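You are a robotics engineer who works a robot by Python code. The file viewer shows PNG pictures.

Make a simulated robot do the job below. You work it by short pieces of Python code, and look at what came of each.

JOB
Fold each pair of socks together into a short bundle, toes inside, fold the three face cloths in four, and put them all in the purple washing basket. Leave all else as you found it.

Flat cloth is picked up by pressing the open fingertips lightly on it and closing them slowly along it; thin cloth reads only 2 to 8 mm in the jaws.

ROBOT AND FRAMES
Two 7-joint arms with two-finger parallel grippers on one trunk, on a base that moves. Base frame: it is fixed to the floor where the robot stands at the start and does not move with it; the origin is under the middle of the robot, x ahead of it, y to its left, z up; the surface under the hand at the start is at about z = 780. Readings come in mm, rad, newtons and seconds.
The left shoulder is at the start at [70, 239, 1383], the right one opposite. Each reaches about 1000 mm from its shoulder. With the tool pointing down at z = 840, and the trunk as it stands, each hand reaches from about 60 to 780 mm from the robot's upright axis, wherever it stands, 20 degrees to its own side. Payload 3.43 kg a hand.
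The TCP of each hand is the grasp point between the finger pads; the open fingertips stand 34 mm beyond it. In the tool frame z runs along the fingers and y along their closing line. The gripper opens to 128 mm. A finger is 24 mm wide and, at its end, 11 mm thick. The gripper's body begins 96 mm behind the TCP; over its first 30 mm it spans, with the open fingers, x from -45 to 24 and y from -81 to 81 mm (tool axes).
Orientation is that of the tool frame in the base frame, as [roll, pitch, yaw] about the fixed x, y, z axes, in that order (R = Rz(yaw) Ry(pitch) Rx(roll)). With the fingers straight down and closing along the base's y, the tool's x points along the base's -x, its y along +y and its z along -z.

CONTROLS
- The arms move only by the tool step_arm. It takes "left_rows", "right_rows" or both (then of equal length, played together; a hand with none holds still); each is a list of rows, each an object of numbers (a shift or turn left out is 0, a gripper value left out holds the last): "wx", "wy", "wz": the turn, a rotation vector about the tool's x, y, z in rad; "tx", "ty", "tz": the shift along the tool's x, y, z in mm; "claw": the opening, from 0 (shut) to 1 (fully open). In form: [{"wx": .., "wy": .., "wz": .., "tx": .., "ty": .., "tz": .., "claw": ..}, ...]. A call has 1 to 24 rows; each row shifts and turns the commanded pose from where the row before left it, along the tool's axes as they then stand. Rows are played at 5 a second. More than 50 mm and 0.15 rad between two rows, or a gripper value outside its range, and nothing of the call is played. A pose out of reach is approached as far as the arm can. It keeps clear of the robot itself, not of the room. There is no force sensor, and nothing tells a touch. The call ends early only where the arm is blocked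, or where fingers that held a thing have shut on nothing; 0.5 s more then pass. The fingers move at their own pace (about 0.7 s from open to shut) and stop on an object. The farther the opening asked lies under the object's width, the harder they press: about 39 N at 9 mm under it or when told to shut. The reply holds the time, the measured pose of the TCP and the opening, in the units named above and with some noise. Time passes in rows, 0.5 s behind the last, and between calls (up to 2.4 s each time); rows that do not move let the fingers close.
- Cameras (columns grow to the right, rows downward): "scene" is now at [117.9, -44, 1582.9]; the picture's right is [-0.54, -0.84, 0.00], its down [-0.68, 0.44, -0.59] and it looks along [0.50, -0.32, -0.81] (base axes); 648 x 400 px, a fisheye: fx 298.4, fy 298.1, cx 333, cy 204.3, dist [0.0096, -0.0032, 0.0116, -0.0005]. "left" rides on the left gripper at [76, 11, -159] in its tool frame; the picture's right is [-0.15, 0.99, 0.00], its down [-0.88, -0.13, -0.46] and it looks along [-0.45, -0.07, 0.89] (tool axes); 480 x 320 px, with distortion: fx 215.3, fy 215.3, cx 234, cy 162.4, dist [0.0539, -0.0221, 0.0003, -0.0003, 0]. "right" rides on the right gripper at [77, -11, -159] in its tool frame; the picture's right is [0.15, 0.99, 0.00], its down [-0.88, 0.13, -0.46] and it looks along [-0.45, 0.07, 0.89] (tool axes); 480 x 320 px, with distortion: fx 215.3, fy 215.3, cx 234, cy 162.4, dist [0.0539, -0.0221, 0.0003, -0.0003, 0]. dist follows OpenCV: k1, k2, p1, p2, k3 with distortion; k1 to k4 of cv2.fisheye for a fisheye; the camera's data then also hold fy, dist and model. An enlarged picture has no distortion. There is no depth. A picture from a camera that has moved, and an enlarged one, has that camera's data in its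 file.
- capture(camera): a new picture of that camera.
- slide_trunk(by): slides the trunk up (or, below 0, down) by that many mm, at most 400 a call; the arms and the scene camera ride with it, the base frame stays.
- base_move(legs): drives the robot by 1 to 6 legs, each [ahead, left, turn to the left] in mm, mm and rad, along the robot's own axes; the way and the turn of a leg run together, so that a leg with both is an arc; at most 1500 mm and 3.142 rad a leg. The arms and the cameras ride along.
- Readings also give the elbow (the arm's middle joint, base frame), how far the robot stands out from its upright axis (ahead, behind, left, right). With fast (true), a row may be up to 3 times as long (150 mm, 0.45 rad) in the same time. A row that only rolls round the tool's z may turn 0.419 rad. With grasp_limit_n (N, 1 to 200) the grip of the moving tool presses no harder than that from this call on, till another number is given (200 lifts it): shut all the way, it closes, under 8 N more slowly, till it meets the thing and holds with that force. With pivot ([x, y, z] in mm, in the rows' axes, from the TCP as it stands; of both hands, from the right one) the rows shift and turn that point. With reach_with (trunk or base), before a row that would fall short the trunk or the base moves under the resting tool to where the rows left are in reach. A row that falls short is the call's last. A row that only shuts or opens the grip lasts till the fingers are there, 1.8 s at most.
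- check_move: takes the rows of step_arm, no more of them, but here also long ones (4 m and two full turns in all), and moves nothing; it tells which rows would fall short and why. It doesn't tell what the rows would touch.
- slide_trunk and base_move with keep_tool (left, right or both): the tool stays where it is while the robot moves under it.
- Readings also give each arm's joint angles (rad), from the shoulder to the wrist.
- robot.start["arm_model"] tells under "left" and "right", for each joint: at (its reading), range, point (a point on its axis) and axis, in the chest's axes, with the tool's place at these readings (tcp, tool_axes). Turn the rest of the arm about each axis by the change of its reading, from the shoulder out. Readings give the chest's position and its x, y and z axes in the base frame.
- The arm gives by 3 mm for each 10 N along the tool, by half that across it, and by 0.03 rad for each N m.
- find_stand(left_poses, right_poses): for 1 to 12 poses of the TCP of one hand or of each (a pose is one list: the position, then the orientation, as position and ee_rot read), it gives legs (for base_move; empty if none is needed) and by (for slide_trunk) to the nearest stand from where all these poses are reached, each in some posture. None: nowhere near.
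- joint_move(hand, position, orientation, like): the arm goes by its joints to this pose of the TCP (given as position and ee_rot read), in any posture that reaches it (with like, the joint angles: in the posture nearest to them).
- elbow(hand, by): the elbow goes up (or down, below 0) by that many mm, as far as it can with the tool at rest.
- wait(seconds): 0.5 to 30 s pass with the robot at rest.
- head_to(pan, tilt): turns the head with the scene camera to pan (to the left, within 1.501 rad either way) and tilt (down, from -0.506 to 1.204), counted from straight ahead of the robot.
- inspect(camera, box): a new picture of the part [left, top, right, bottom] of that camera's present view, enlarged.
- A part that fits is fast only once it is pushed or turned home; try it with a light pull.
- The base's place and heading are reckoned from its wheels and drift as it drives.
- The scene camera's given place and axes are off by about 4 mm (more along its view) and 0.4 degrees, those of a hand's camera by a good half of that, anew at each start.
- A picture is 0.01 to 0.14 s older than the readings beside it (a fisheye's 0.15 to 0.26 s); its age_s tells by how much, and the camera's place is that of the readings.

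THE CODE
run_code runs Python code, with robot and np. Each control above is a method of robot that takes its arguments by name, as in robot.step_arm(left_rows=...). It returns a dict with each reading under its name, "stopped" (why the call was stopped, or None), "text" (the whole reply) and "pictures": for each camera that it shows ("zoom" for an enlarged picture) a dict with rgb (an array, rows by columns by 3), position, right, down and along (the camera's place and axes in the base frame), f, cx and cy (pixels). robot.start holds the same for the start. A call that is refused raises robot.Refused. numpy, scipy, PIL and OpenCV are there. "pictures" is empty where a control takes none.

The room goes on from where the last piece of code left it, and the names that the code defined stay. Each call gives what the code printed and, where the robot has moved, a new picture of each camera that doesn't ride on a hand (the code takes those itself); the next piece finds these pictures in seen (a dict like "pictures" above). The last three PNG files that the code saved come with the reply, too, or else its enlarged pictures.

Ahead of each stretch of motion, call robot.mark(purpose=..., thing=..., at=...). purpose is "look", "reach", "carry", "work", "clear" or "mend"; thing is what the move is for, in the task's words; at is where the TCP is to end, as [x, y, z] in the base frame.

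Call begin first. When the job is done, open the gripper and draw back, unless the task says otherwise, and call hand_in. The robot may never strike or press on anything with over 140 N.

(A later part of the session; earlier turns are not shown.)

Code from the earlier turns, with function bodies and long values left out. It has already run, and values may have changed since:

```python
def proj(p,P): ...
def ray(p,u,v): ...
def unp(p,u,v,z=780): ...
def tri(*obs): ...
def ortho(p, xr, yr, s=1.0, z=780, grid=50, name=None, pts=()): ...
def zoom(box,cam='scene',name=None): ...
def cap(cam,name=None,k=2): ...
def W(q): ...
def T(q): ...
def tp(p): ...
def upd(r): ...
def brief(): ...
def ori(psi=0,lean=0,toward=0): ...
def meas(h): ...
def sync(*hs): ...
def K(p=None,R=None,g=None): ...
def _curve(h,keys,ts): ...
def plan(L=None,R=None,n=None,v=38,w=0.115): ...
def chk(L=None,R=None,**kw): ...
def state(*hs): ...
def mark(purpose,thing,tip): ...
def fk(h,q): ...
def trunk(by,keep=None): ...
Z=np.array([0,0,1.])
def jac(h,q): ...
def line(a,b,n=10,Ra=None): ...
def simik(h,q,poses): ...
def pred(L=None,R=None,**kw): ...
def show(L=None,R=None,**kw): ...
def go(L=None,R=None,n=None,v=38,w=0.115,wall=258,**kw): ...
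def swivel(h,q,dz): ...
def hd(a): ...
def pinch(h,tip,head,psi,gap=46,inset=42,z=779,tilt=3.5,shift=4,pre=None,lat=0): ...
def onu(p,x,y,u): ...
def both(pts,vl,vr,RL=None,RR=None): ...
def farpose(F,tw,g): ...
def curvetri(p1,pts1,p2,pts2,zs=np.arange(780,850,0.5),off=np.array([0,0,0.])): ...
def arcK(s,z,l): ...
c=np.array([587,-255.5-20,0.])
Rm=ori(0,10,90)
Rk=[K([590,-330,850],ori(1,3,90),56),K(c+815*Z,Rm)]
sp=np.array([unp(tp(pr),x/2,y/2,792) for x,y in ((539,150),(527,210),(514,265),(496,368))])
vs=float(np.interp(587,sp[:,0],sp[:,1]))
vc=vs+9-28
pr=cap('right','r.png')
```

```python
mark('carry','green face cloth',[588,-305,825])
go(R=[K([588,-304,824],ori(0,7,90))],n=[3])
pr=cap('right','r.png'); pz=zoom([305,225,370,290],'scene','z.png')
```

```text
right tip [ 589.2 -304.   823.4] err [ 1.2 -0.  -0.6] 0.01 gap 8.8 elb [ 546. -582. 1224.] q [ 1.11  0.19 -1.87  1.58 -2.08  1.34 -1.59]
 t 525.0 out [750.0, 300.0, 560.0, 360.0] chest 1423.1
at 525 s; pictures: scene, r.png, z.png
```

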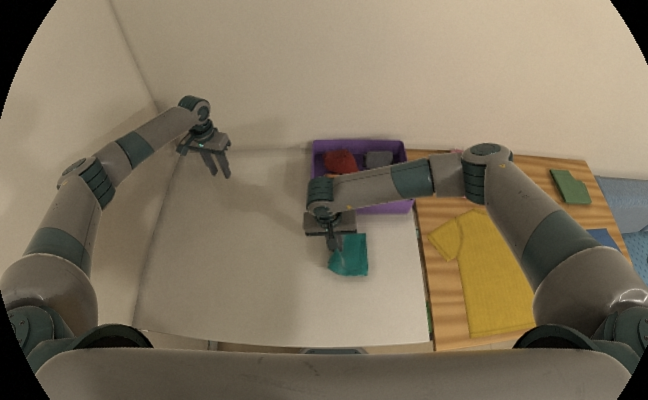

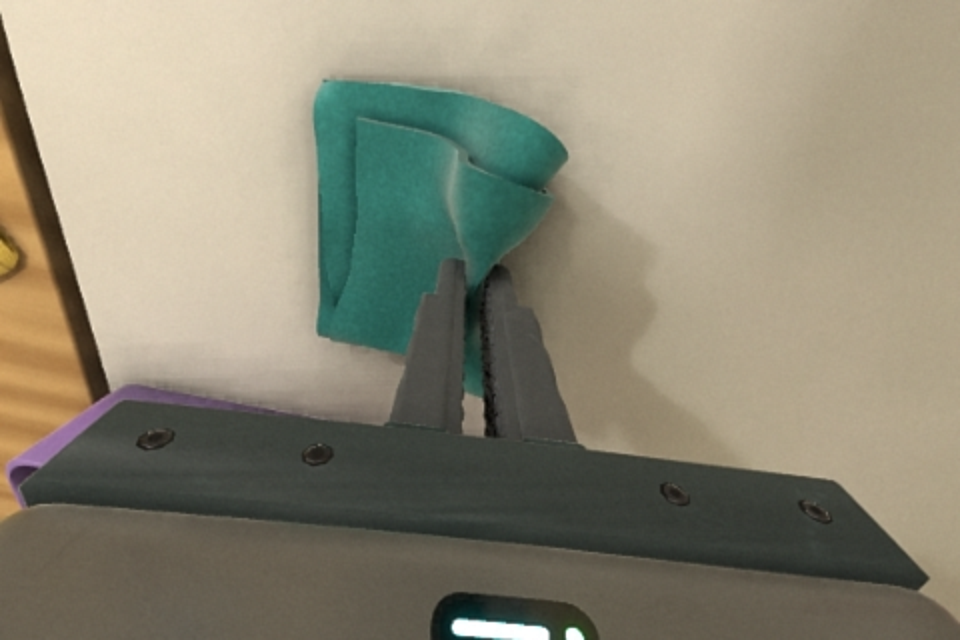

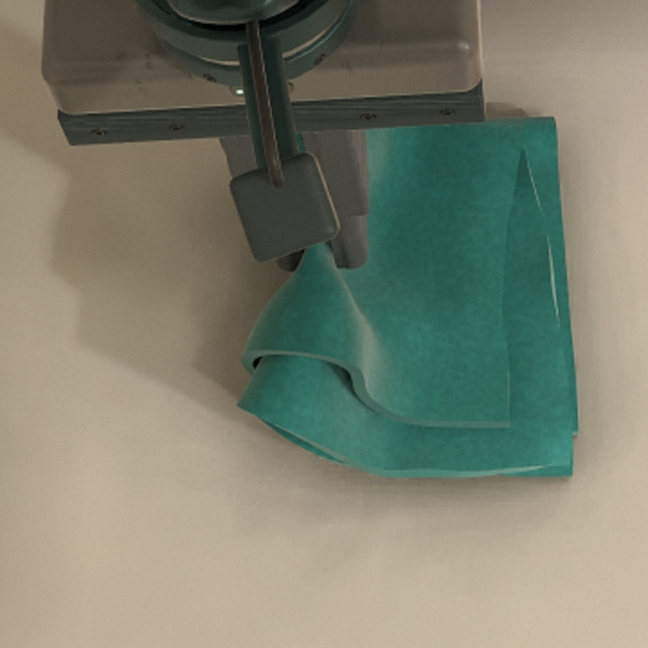

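```python
mark('carry','green face cloth',[815,-495,975])
go(R=[K([592,-340,880],ori(0,7,90)),K([615,-385,945],ori(0,8,90))],n=[3,3])
pr=cap('right','r.png'); pz=zoom([335,185,405,255],'scene','z.png')
```

```text
right tip [ 614.8 -384.8  945. ] err [-0.2  0.2  0. ] 0.005 gap 8.8 elb [ 559. -670. 1308.] q [ 1.3   0.4  -1.8   1.85 -1.93  1.46 -1.62]
 t 526.7 out [750.0, 300.0, 560.0, 450.0] chest 1423.1
at 528 s; pictures: scene, r.png, z.png
```

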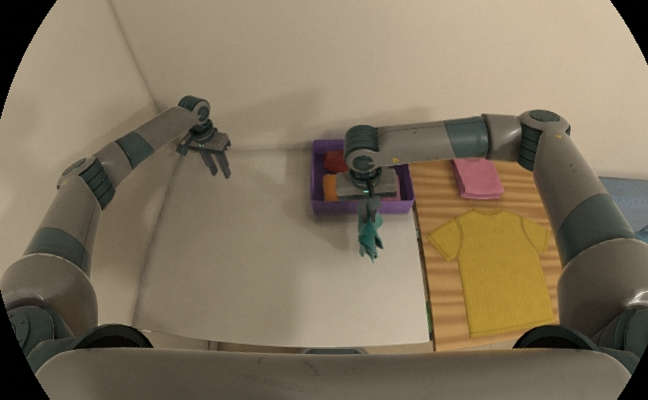

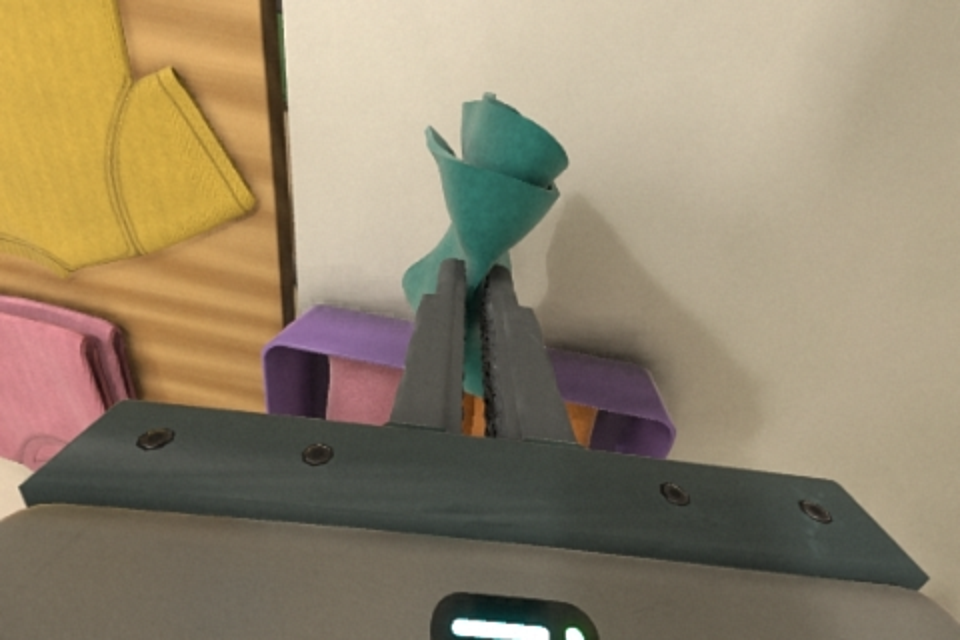

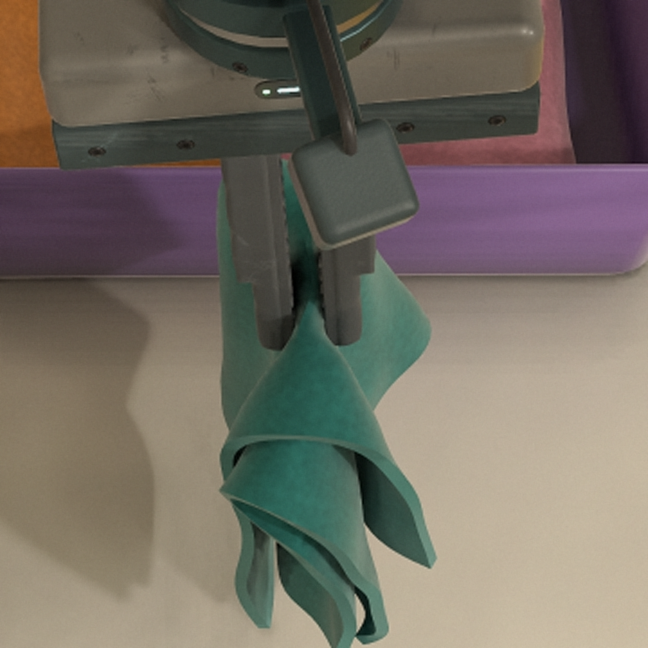

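```python
m,_=meas('right'); print(m.round(1))
for nm,a,b in (('top near',(432,565),(429,128)),('inner near',(375,640),(468,101)),('inner near2',(345,648),(490,95)),('inner spine',(222,490),(569,160)),('outer spine',(222,462),(559,192)),('far bulge',(430,325),(404,280))):
    X,e=tri((tp(pz),*a),(tp(pr),b[0]/2,b[1]/2)); print(nm,X.round(),e)
for z in (825,840,855): print(z,(unp(tp(pz),265,625,z)+[5,0,0]).round(),(unp(tp(pz),375,640,z)+[5,0,0]).round(),(unp(tp(pz),432,565,z)+[5,0,0]).round(),(unp(tp(pz),430,325,z)+[5,0,0]).round(), unp(tp(pr),404/2,280/2,z).round(), unp(tp(pr),490/2,95/2,z).round())
pl=cap('left','l.png')
```

```text
[ 614.8 -384.8  945. ]
top near [ 555. -428.  872.] [1.4, 1.4]
inner near [ 539. -411.  848.] [1.2, 1.2]
inner near2 [ 533. -398.  854.] [2.2, 2.2]
inner spine [ 553. -353.  938.] [2.0, 2.0]
outer spine [ 567. -353.  929.] [2.7, 2.7]
far bulge [ 663. -442.  844.] [1.1, 1.1]
825 [ 559. -378.  825.] [ 553. -416.  825.] [ 581. -438.  825.] [ 679. -446.  825.] [ 670. -445.  825.] [ 533. -399.  825.]
840 [ 552. -376.  840.] [ 547. -413.  840.] [ 575. -435.  840.] [ 670. -443.  840.] [ 664. -442.  840.] [ 534. -398.  840.]
855 [ 546. -374.  855.] [ 541. -411.  855.] [ 568. -433.  855.] [ 662. -441.  855.] [ 657. -438.  855.] [ 534. -396.  855.]
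at 530 s; pictures: l.png
```

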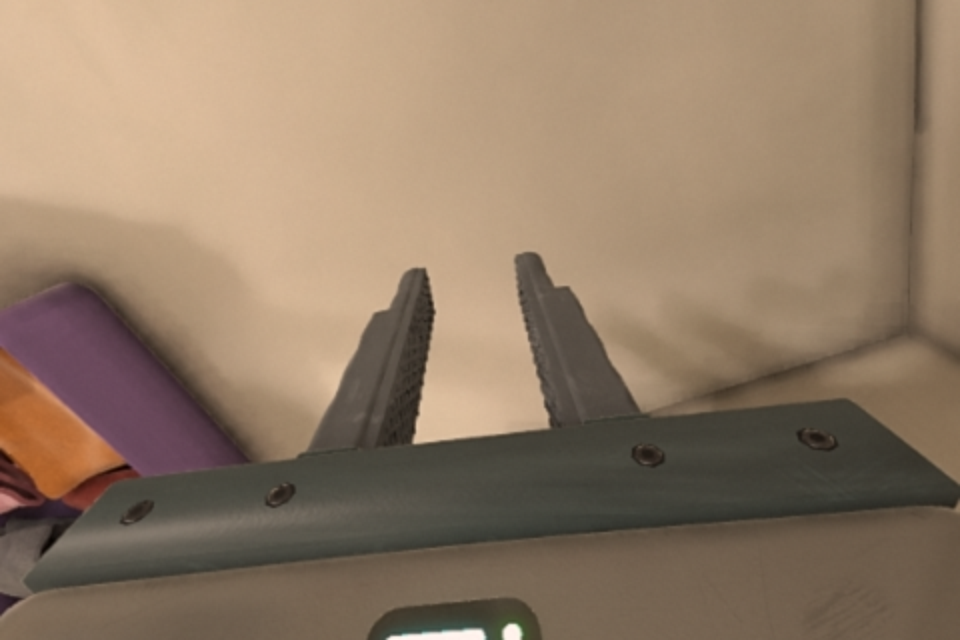

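```python
Rk=[K([700,-440,990],ori(0,6,90)),K([824,-474,985]),K([824,-476,915]),K([824,-452,890],ori(0,11,90)),K([824,-412,857],ori(0,15,90)),K([824,-368,829],ori(0,18,90)),K([824,-325,830],ori(0,8,90))]
show(R=Rk,n=[3,4,3,2,3,3,3])
zl=zoom([0,165,90,290],'left','l.png')
```

```text
right elbow v -706.0 -413.0 zmin 1240.0 end [ 547. -426. 1242.] q end [ 1.13 -0.16 -1.71  0.36 -1.8   1.22 -2.52] |q|max [1.39 0.5  1.82 1.82 1.88 1.45 2.54]
rows 21 right hand would fall short: row 18 (row 18: the arm is stretched; short by 10.0 mm and 0.017 rad; another posture of the arm reaches the last pose; with reach_with the robot looks for a place from which the rows are in reach)
at 530 s; pictures: scene, l.png
```

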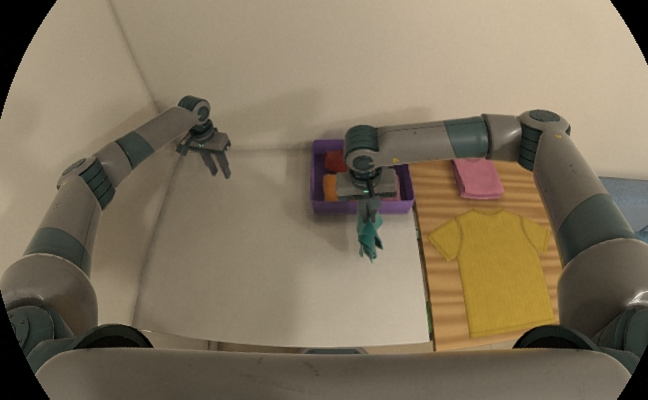

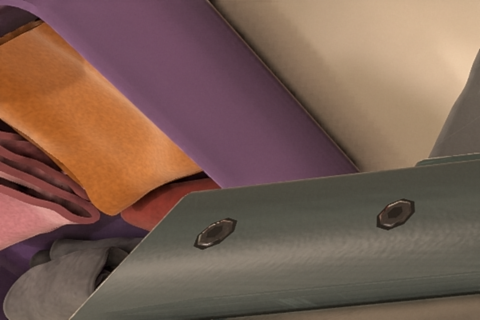

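```python
Rk=[K([700,-440,990],ori(0,6,90)),K([824,-472,985])]
Lk=[K([795,55,940]),K([790,50,975])]
if show(Lk,Rk,n=[3,4]):
    mark('carry','green face cloth',[824,-472,925])
    go(L=Lk,R=Rk,n=[3,4])
    pr=cap('right','r.png'); pz=zoom([345,130,445,230],'scene','z.png')
```

```text
left elbow v 191.0 208.0 zmin 1266.0 end [ 491.  208. 1292.] q end [ 1.16  0.71 -1.33  1.32  1.28 -1.47  0.32] |q|max [1.16 0.71 1.34 1.32 1.28 1.47 0.32]
right elbow v -706.0 -656.0 zmin 1323.0 end [ 573. -656. 1345.] q end [ 1.39  0.38 -1.71  1.17 -1.72  1.39 -2.32] |q|max [1.39 0.5  1.78 1.82 1.88 1.45 2.32]
rows 7 every row is in reach
left tip [790.2  50.5 974.1] err [ 0.2  0.5 -0.9] 0.011 gap 39.9 elb [ 486.  208. 1291.] q [ 1.15  0.72 -1.31  1.33  1.27 -1.46  0.33]
right tip [ 823.9 -472.7  985.6] err [-0.1 -0.7  0.6] 0.004 gap 8.8 elb [ 571. -660. 1345.] q [ 1.39  0.38 -1.71  1.18 -1.73  1.39 -2.31]
 t 532.1 out [780.0, 300.0, 580.0, 450.0] chest 1423.1
at 534 s; pictures: scene, r.png, z.png
```

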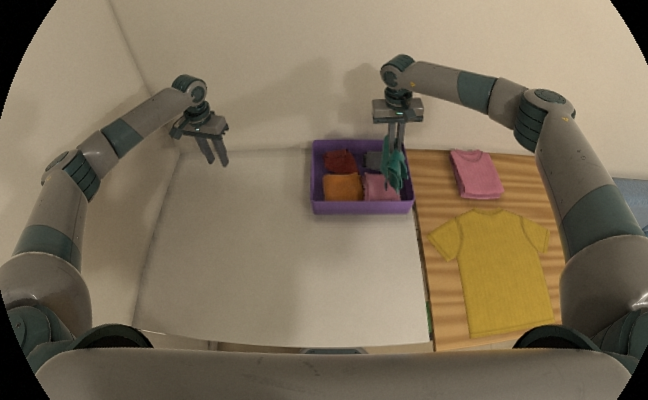

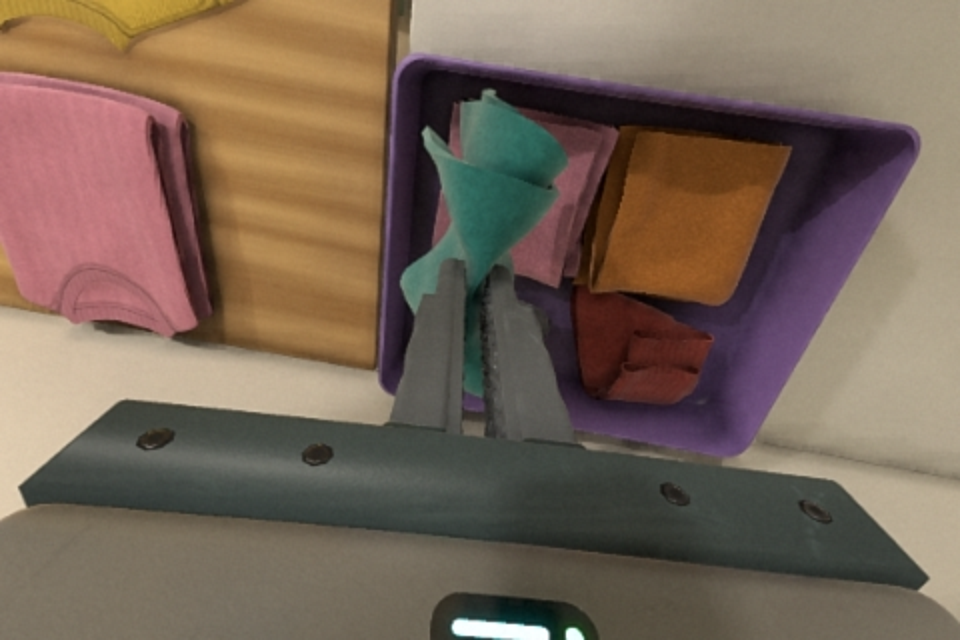

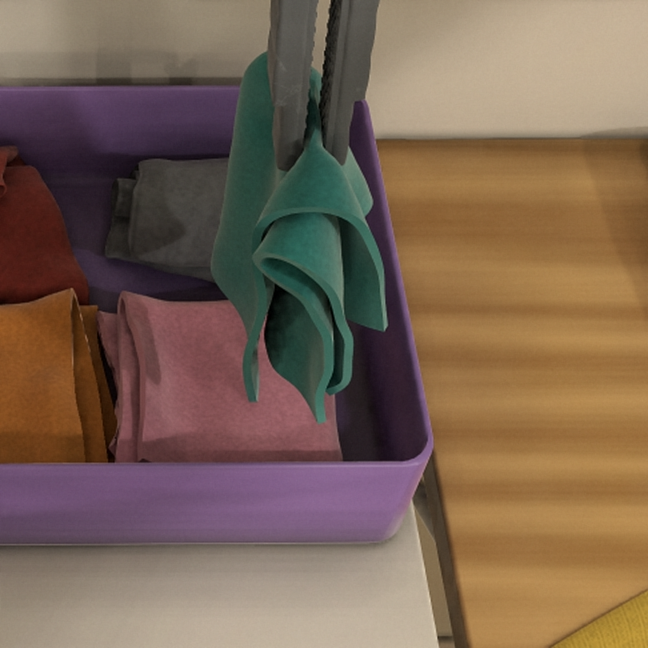

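```python
trunk(-62)
Rk=[K([824,-476,918],ori(0,24,90)),K([824,-448,903],ori(0,26,90)),K([824,-418,878],ori(0,25,90)),K([824,-390,850],ori(0,22,90)),K([824,-366,829],ori(0,19,90)),K([824,-325,830],ori(0,8,90))]
show(R=Rk,n=[3,2,2,2,2,3])
pr=cap('right','r.png'); pz=zoom([350,140,440,230],'scene','z.png')
```

```text
left tip [790.   50.2 913. ] err [ -0.    0.2 -62. ] 0.011 gap 39.9 elb [ 487.  208. 1232.] q [ 1.16  0.72 -1.33  1.33  1.28 -1.45  0.33]
right tip [ 823.6 -472.3  924.9] err [ -0.4  -0.3 -60.1] 0.004 gap 8.8 elb [ 571. -660. 1283.] q [ 1.39  0.38 -1.7   1.18 -1.74  1.4  -2.31]
 t 535.1 out [780.0, 300.0, 580.0, 450.0] chest 1361.8
right elbow v -636.0 -464.0 zmin 1217.0 end [ 573. -485. 1219.] q end [ 1.24 -0.02 -1.73  0.71 -1.78  1.32 -2.34] |q|max [1.4  0.33 1.85 1.14 1.85 1.56 2.34]
rows 14 every row is in reach
at 535 s; pictures: scene, r.png, z.png
```

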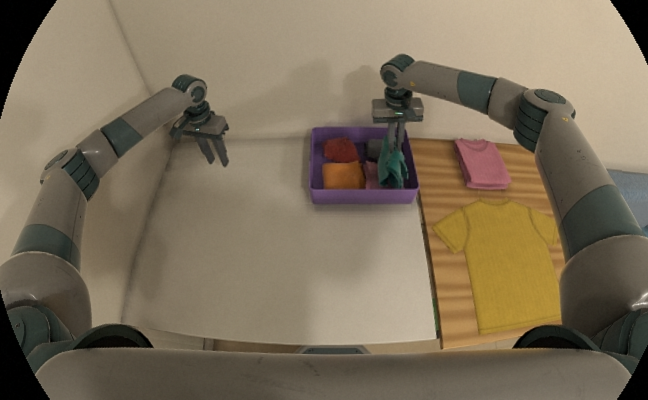

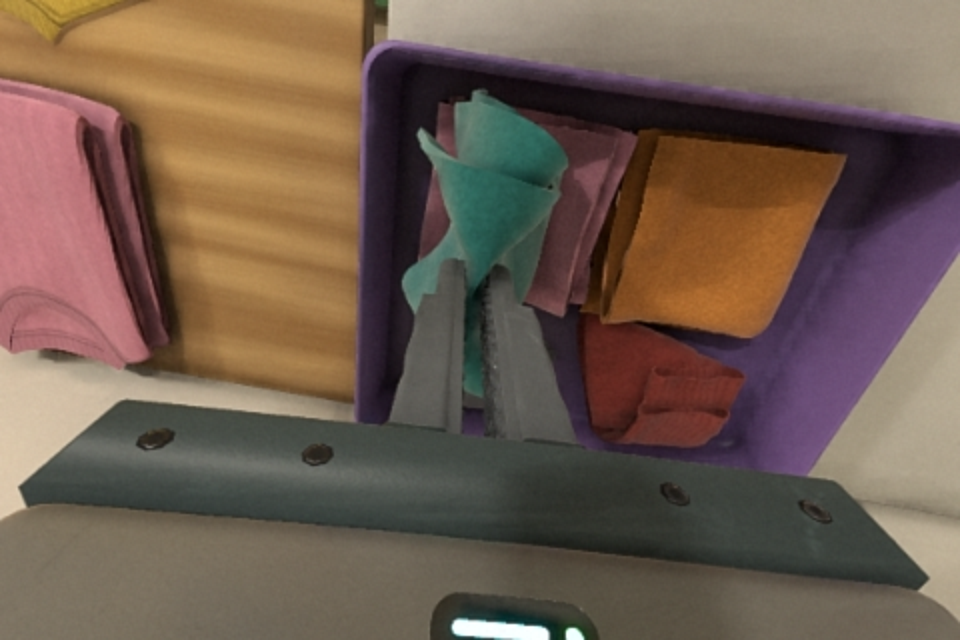

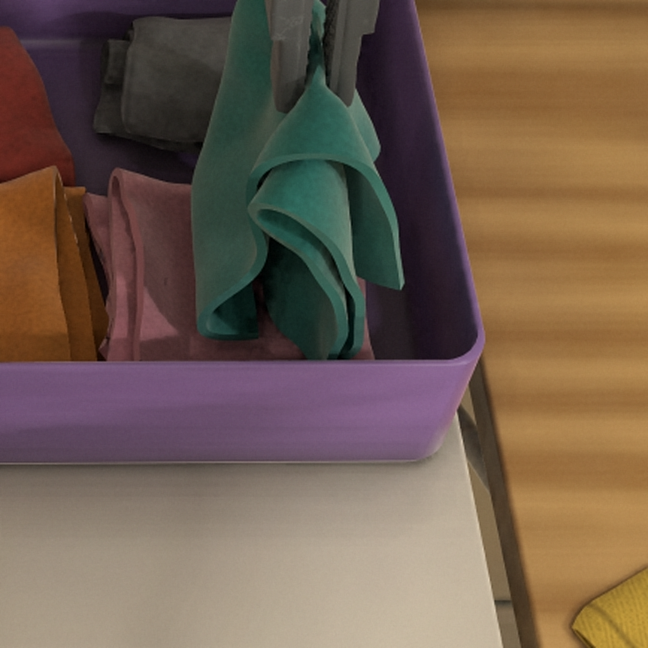

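```python
mark('carry','green face cloth',[824,-366,829])
Rk=[K([824,-500,942],ori(0,26,90)),K([824,-478,924],ori(0,28,90))]
if show(R=Rk,n=[3,2]):
    go(R=Rk,n=[3,2])
    pr=cap('right','r.png'); pz=zoom([350,130,440,220],'scene','z.png')
```

```text
right elbow v -646.0 -569.0 zmin 1283.0 end [ 591. -569. 1283.] q end [ 1.41  0.17 -1.86  1.01 -1.85  1.59 -2.23] |q|max [1.44 0.36 1.86 1.16 1.85 1.59 2.29]
rows 6 every row is in reach
right tip [ 824.  -477.5  923.2] err [ 0.   0.5 -0.8] 0.005 gap 8.6 elb [ 589. -573. 1283.] q [ 1.41  0.17 -1.87  1.02 -1.86  1.59 -2.21]
 t 537.1 out [780.0, 300.0, 580.0, 360.0] chest 1361.8
at 538 s; pictures: scene, r.png, z.png
```

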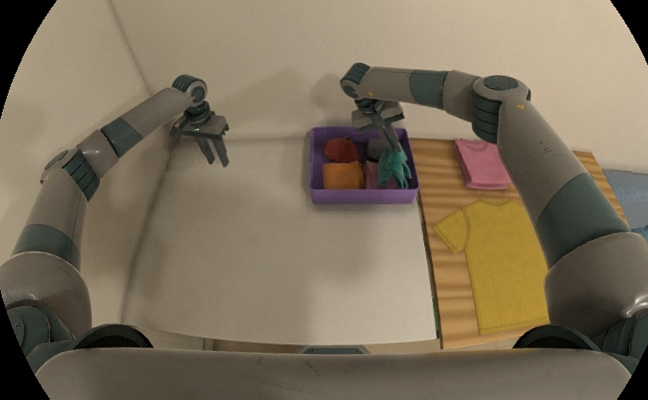

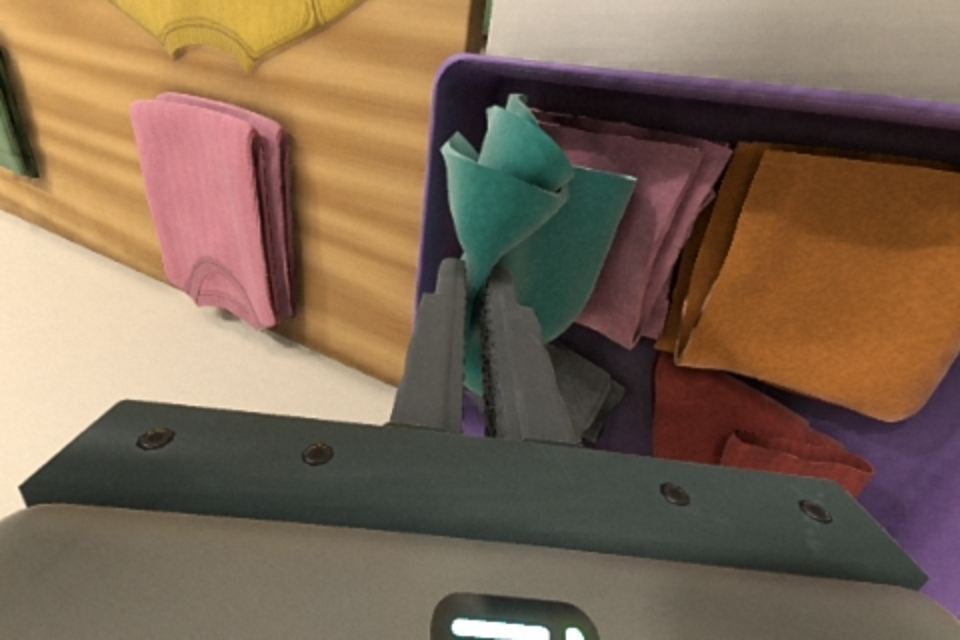

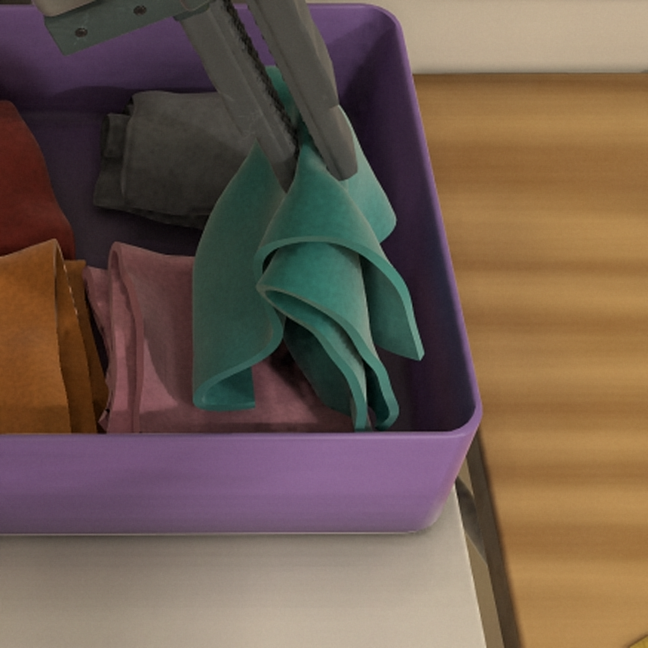

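```python
Rk=[K([824,-445,908],ori(0,28,90)),K([824,-410,882],ori(0,26,90)),K([824,-383,858],ori(0,23,90))]
if show(R=Rk,n=[2,3,2]):
    go(R=Rk,n=[2,3,2])
    pr=cap('right','r.png'); pz=zoom([330,130,420,220],'scene','z.png')
```

```text
right elbow v -554.0 -477.0 zmin 1235.0 end [ 578. -477. 1235.] q end [ 1.29 -0.04 -1.84  0.71 -1.85  1.49 -2.28] |q|max [1.39 0.14 1.87 0.98 1.85 1.59 2.28]
rows 7 every row is in reach
right tip [ 825.1 -382.5  856.5] err [ 1.1  0.5 -1.5] 0.008 gap 8.6 elb [ 575. -474. 1234.] q [ 1.28 -0.06 -1.85  0.69 -1.85  1.48 -2.28]
 t 539.6 out [780.0, 300.0, 580.0, 300.0] chest 1361.8
at 540 s; pictures: scene, r.png, z.png
```

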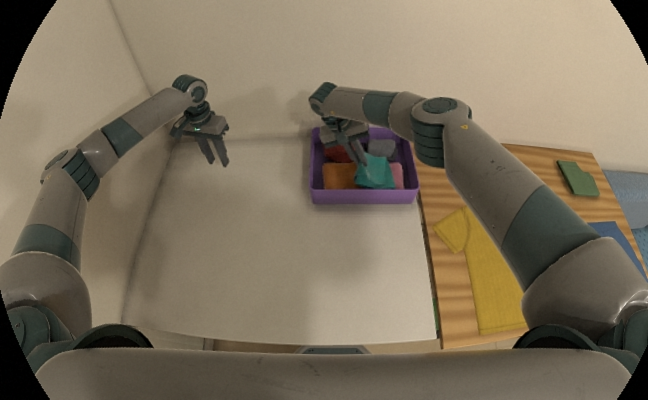

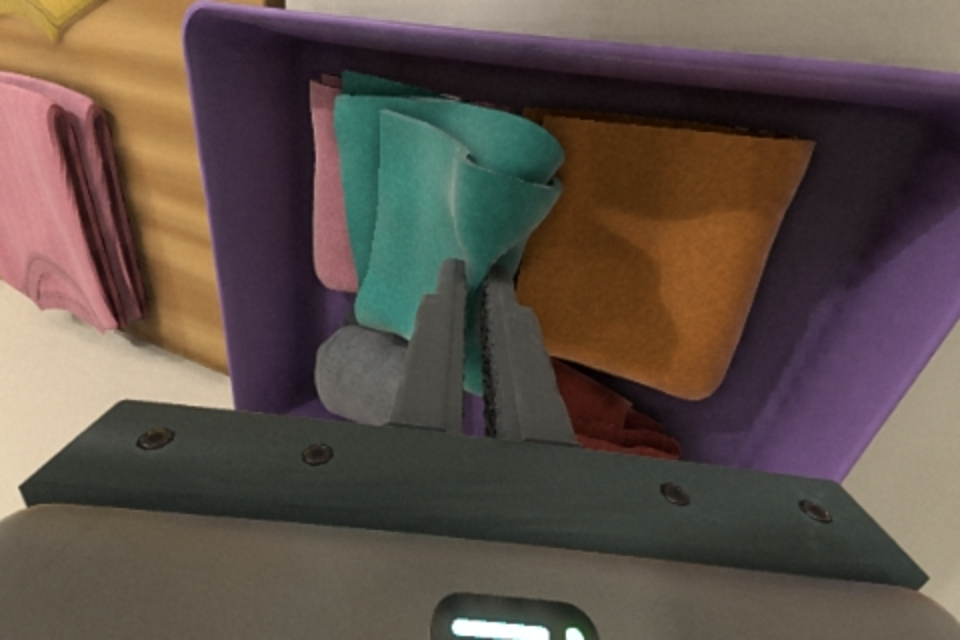

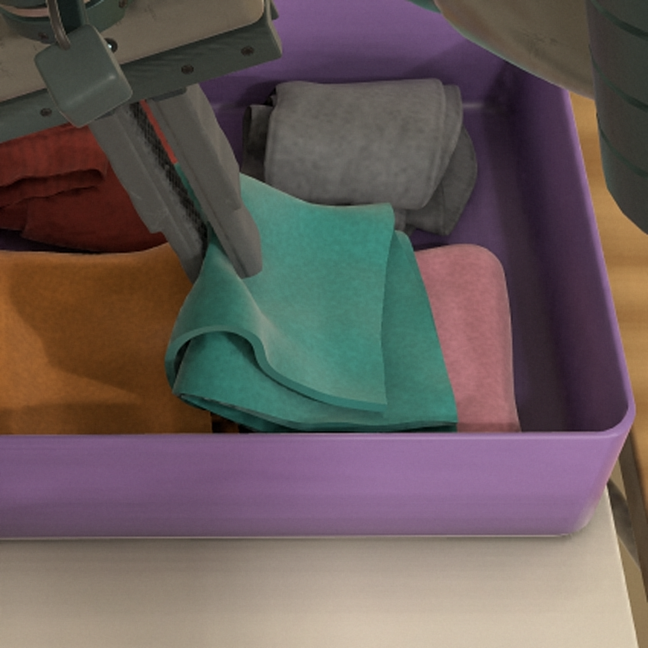

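```python
for nm,a,b in (('top near',(385,408),(381,111)),('top far',(392,204),(357,320)),('inner near',(456,428),(336,97)),('inner spine',(170,392),(565,158)),('outer spine',(166,358),(563,190))):
    X,e=tri((tp(pz),*a),(tp(pr),b[0]/2,b[1]/2)); print(nm,X.round(),e)
print('2nd',unp(tp(pr),343/2,72/2,803).round(),'3rd',unp(tp(pr),336/2,97/2,810).round(),unp(tp(pr),357/2,285/2,806).round(),'knee',unp(tp(pr),520/2,262/2,815).round())
zr=zoom([230,80,310,170],'right','r.png'); pz2=zoom([347,160,382,195],'scene','z.png'); zl=zoom([0,130,130,290],'left','l.png')
```

```text
top near [ 758. -451.  831.] [1.3, 1.3]
top far [ 884. -467.  824.] [2.0, 2.0]
inner near [ 755. -484.  822.] [2.6, 2.6]
inner spine [ 764. -355.  833.] [0.4, 0.4]
outer spine [ 776. -352.  841.] [1.4, 1.4]
2nd [ 744. -497.  803.] 3rd [ 757. -496.  810.] [ 870. -482.  806.] knee [ 821. -370.  815.]
at 540 s; pictures: r.png, z.png, l.png
```

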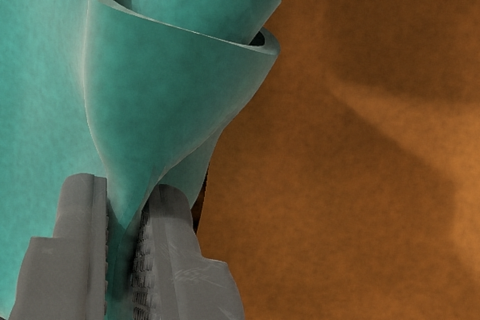

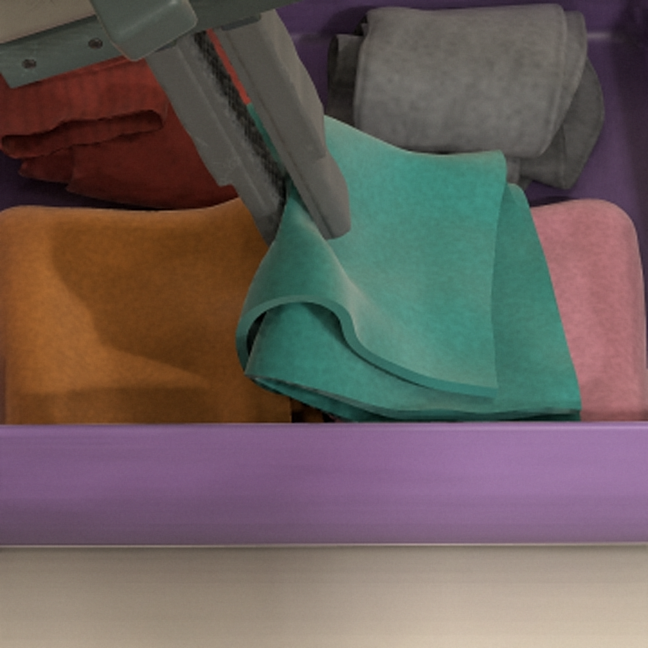

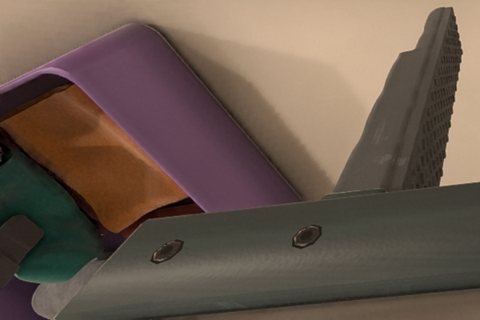

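```python
Rk=[K([824,-362,842],ori(0,21,90)),K([824,-348,827],ori(0,19,90))]
if show(R=Rk,n=[2,2]):
    go(R=Rk,n=[2,2])
    pr=cap('right','r.png'); pz=zoom([325,135,405,215],'scene','z.png')
```

```text
right elbow v -467.0 -439.0 zmin 1214.0 end [ 565. -439. 1214.] q end [ 1.23 -0.13 -1.82  0.54 -1.83  1.4  -2.36] |q|max [1.28 0.13 1.84 0.67 1.84 1.47 2.36]
rows 4 every row is in reach
right tip [ 824.7 -347.   826.6] err [ 0.7  1.  -0.4] 0.006 gap 8.6 elb [ 562. -436. 1214.] q [ 1.23 -0.15 -1.83  0.52 -1.83  1.4  -2.36]
 t 541.7 out [780.0, 300.0, 580.0, 300.0] chest 1361.8
at 542 s; pictures: scene, r.png, z.png
```

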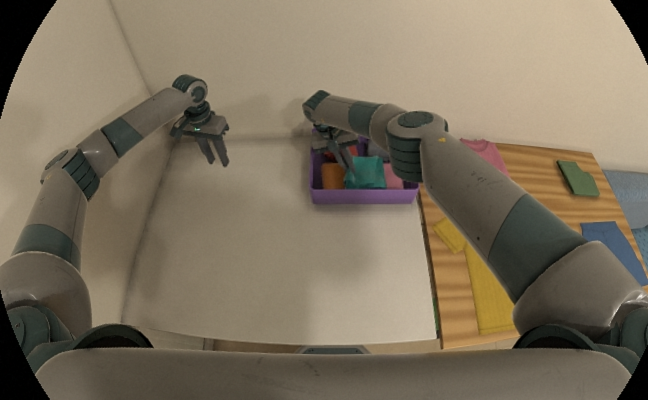

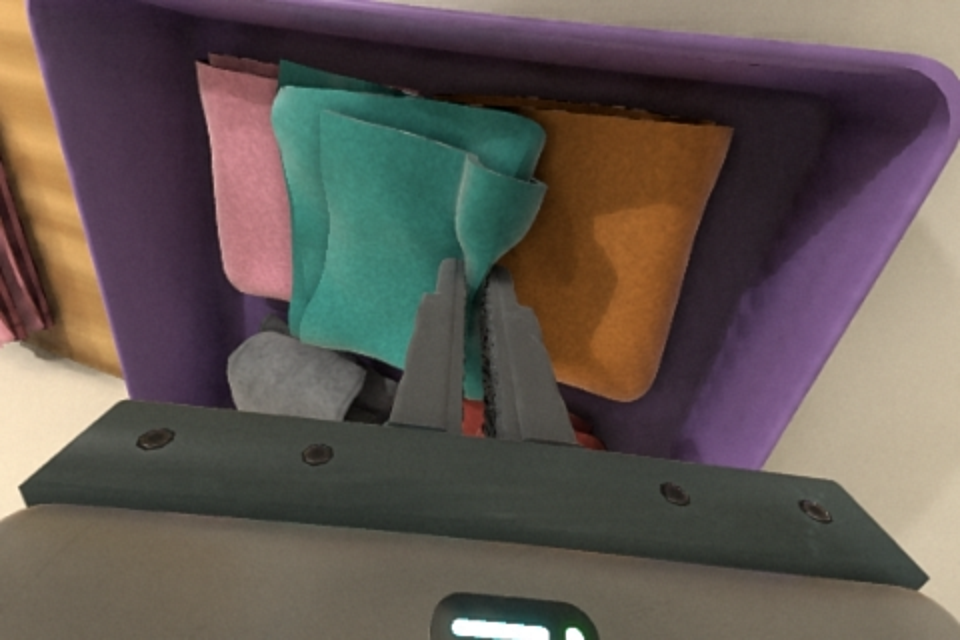

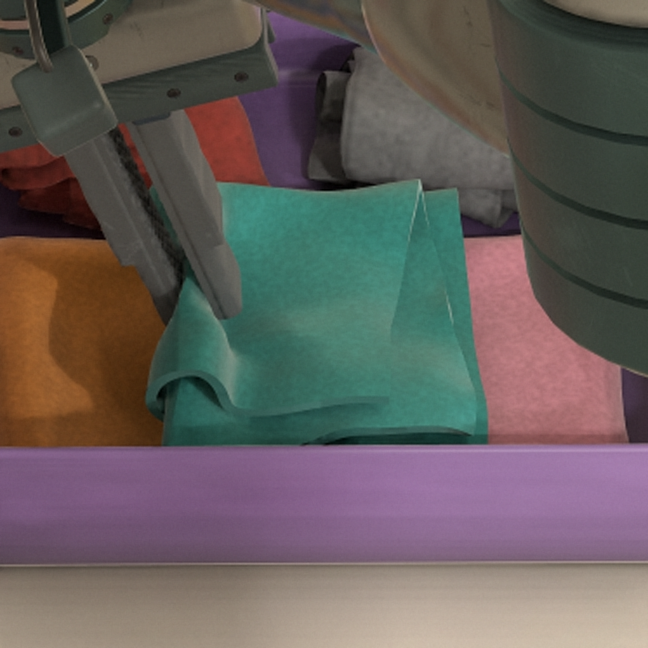

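```python
Rk=[K([824,-338,832],ori(0,13,90),42),K([822,-330,850],ori(0,8,90),50),K([805,-360,930],ori(0,2,90))]
if show(R=Rk,n=[3,2,3]):
    mark('clear','green face cloth',Rk[-1][0])
    go(R=Rk,n=[3,2,3])
    pr=cap('right','r.png'); pz=zoom([305,120,425,215],'scene','z.png')
```

```text
right elbow v -599.0 -448.0 zmin 1217.0 end [ 585. -599. 1277.] q end [ 1.37  0.25 -1.67  1.18 -1.71  1.39 -2.18] |q|max [1.37 0.25 1.81 1.18 1.82 1.39 2.35]
rows 8 every row is in reach
right tip [ 805.  -360.1  929.2] err [-0.  -0.1 -0.8] 0.002 gap 50.6 elb [ 584. -602. 1277.] q [ 1.38  0.24 -1.68  1.18 -1.71  1.39 -2.18]
 t 544.5 out [760.0, 300.0, 580.0, 390.0] chest 1361.8
at 544 s; pictures: scene, r.png, z.png
```

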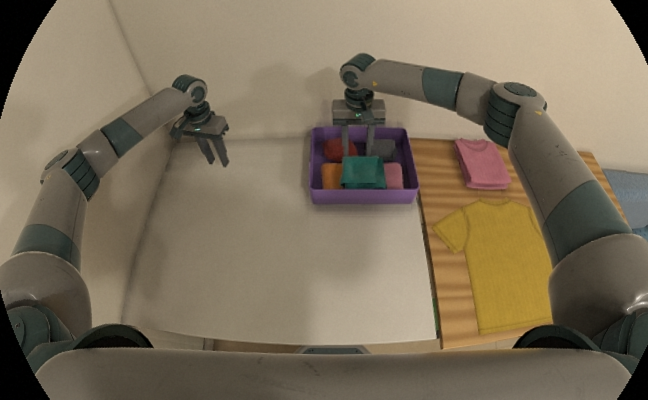

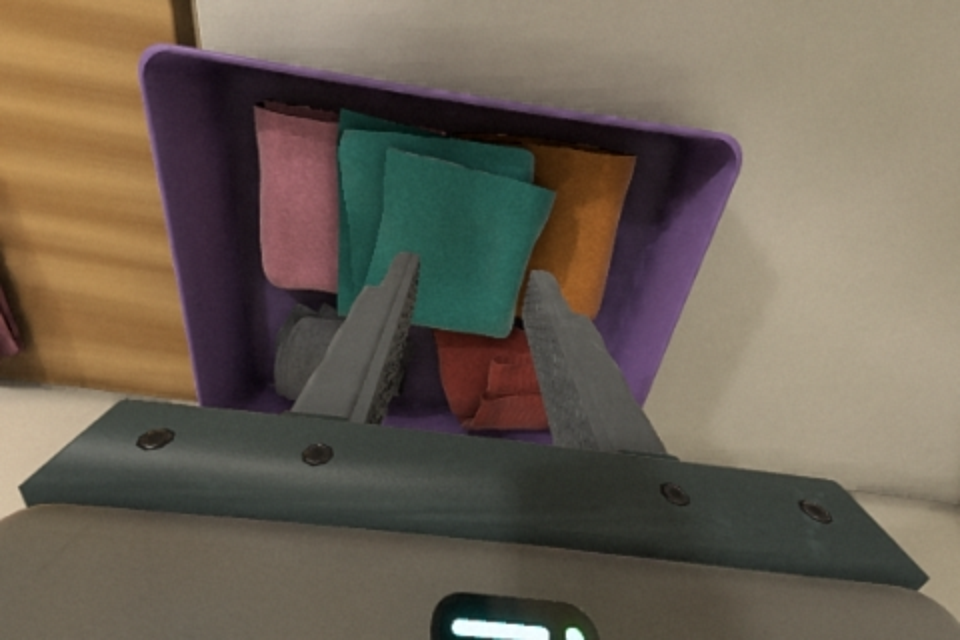

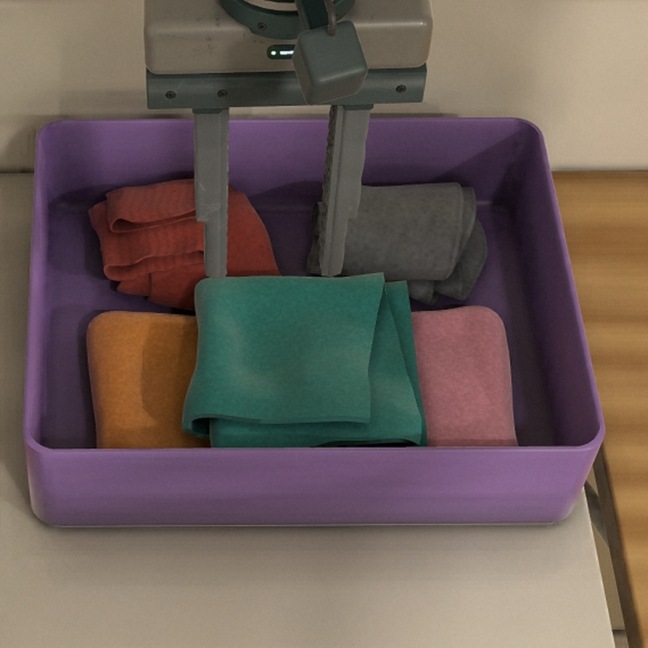

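```python
o=ortho(tp(pr),(725,1000),(-550,-220),3,z=812,name='o.png',grid=25)
for nm,(x,y,z) in dict(top=(388,149,820),third=(340,132,815),second=(341,110,806),inner_spine=(533,152,808),outer_spine=(556,192,815),far_spine=(508,337,812),far_open=(338,315,806)).items(): print(nm,unp(tp(pr),x/2,y/2,z).round())
zr=zoom([155,45,290,180],'right','r.png'); pz2=zoom([335,145,395,195],'scene','z.png')
```

```text
top [ 763. -422.  820.]
third [ 758. -455.  815.]
second [ 746. -457.  806.]
inner_spine [ 751. -327.  808.]
outer_spine [ 773. -307.  815.]
far_spine [ 892. -318.  812.]
far_open [ 897. -459.  806.]
at 544 s; pictures: o.png, r.png, z.png
```

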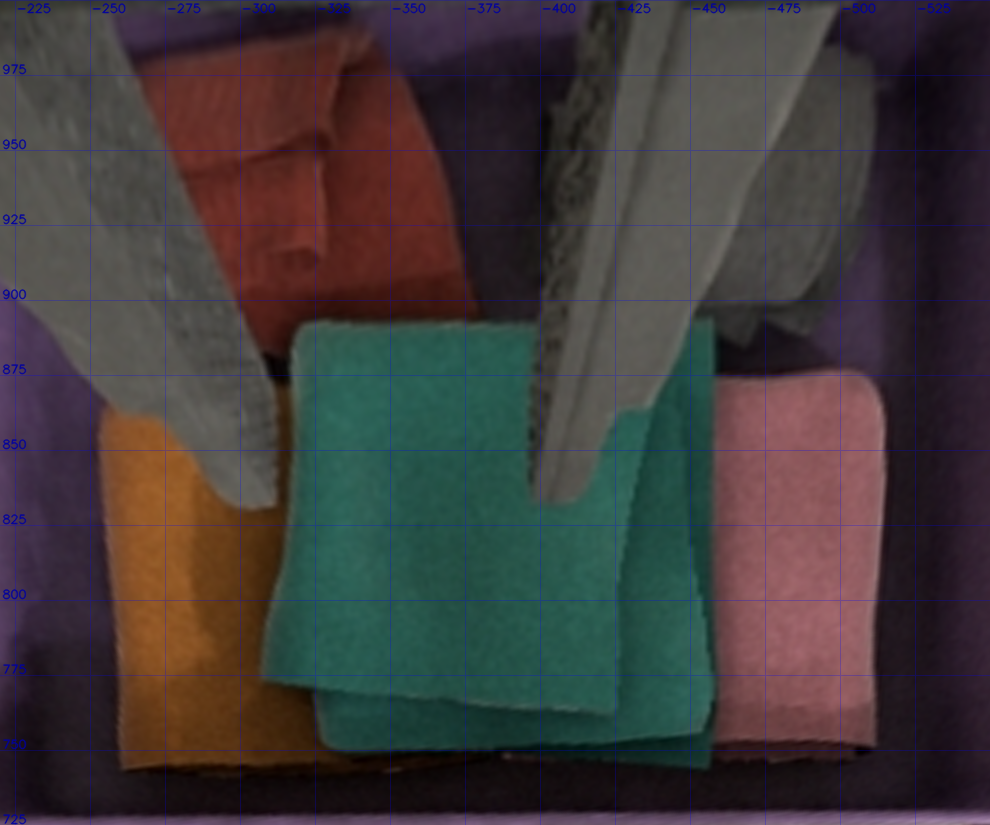

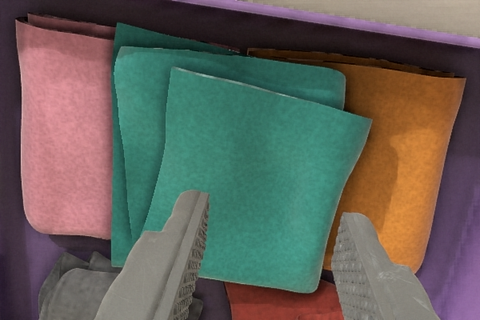

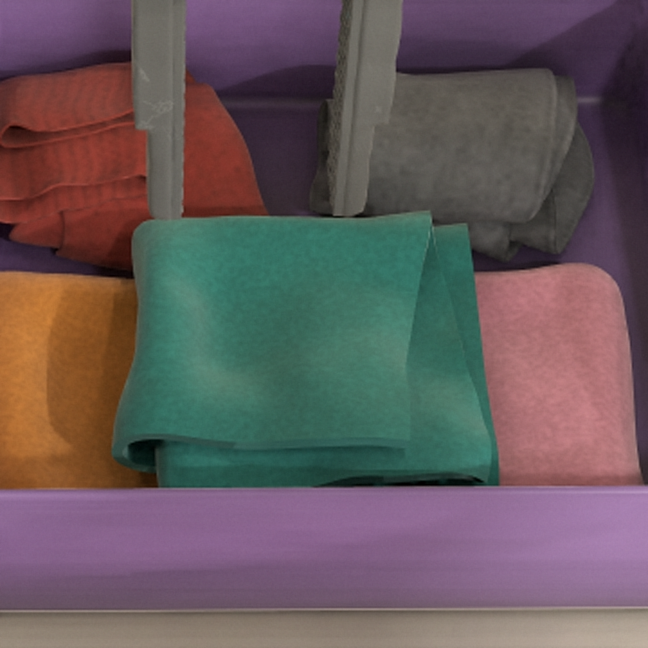

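```python
for nm,a,b in (('top corner',(408,448),(172,68)),('third corner',(488,474),(119,47)),('outer spine near',(113,455),(371,120)),('far open',(468,225),(112,266))):
    X,e=tri((tp(pz2),*a),(tp(zr),*b)); print(nm,X.round(1),e)
print('near edge of top'); curvetri(tp(zr),[(200,73),(240,83),(280,93),(320,106),(350,114)],tp(pz2),[(125,440),(160,436),(200,441),(250,445),(300,443),(350,440),(408,442)],off=np.array([-5,0,0]))
# calibration check with the right fingertips
m,Rm=meas('right'); print(proj(tp(pz2),m+np.array([-12,25.3+5,0])-[5,0,0]),proj(tp(pz2),m+np.array([-12,-25.3-5,0])-[5,0,0]))
```

```text
top corner [ 761.1 -420.6  831.1] [0.2, 0.2]
third corner [ 755.8 -451.4  821.9] [0.1, 0.1]
outer spine near [ 773.2 -309.2  811.9] [2.6, 2.6]
far open [ 903.7 -461.8  793.8] [0.2, 0.2]
near edge of top
(200, 73) [ 759.9 -403.5  844. ] 0.6
(240, 83) [ 762.1 -383.1  840. ] 0.2
(280, 93) [ 764.4 -361.7  835.5] 0.6
(320, 106) [ 767.9 -339.4  834. ] 0.5
(350, 114) [ 769.8 -322.5  832.5] 0.4
[172.47991884 215.48578627] [348.76557034 215.528098  ]
at 544 s; pictures: none, as the robot has not moved
```

```python
pl=cap('left','l.png'); zl=zoom([0,200,70,290],'left','l2.png')
print(proj(tp(pl),np.array([[761,-421,835],[773,-309,812],[892,-318,812],[820,-400,830.]])))
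```

```text
[[-49.50528417 216.78339268]
 [ 21.8062157  191.04177367]
 [ 70.88954447 241.88117769]
 [ -5.93484181 236.20432947]]
at 544 s; pictures: l.png, l2.png
```

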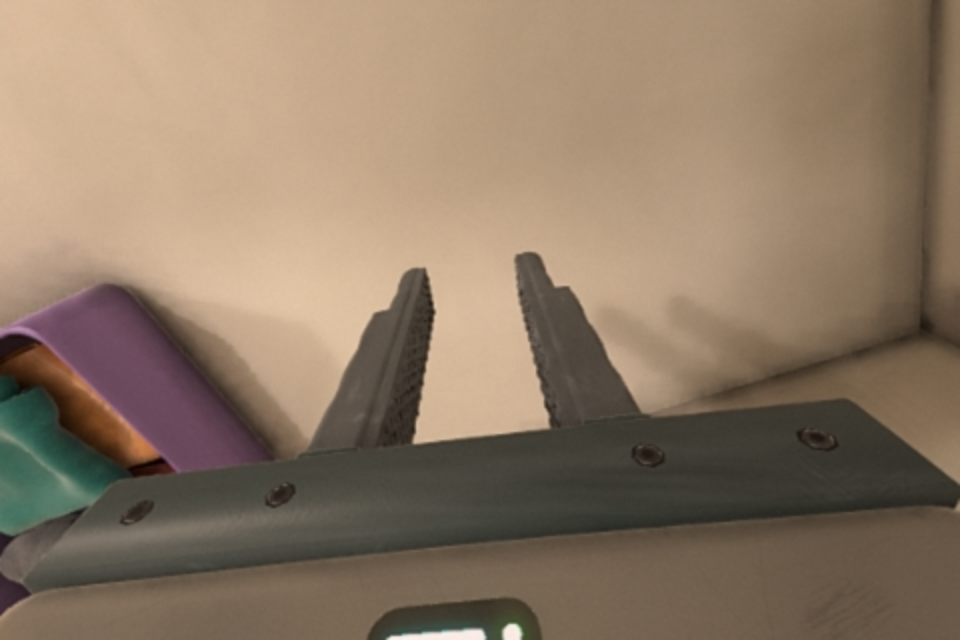

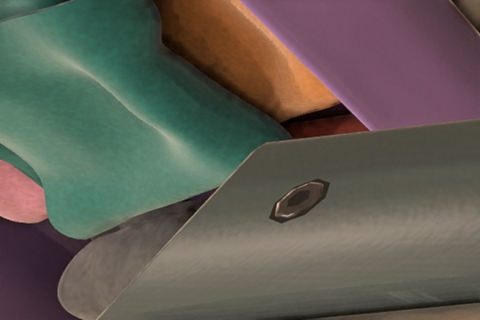

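```python
zr_old=zr; pr_old=pr
mark('reach','green face cloth',[784,-397,862])
go(R=[K([784,-397,864],ori(0),0),K()],n=[4,1])
pr=cap('right','r.png'); zr=zoom([170,40,330,160],'right','r2.png')
```

```text
right tip [ 784.  -396.7  863. ] err [ 0.   0.3 -1. ] 0.003 gap 0.0 elb [ 567. -641. 1240.] q [ 1.28  0.33 -1.7   1.24 -1.77  1.27 -2.19]
 t 545.7 out [740.0, 300.0, 580.0, 430.0] chest 1361.8
at 546 s; pictures: scene, r.png, r2.png
```

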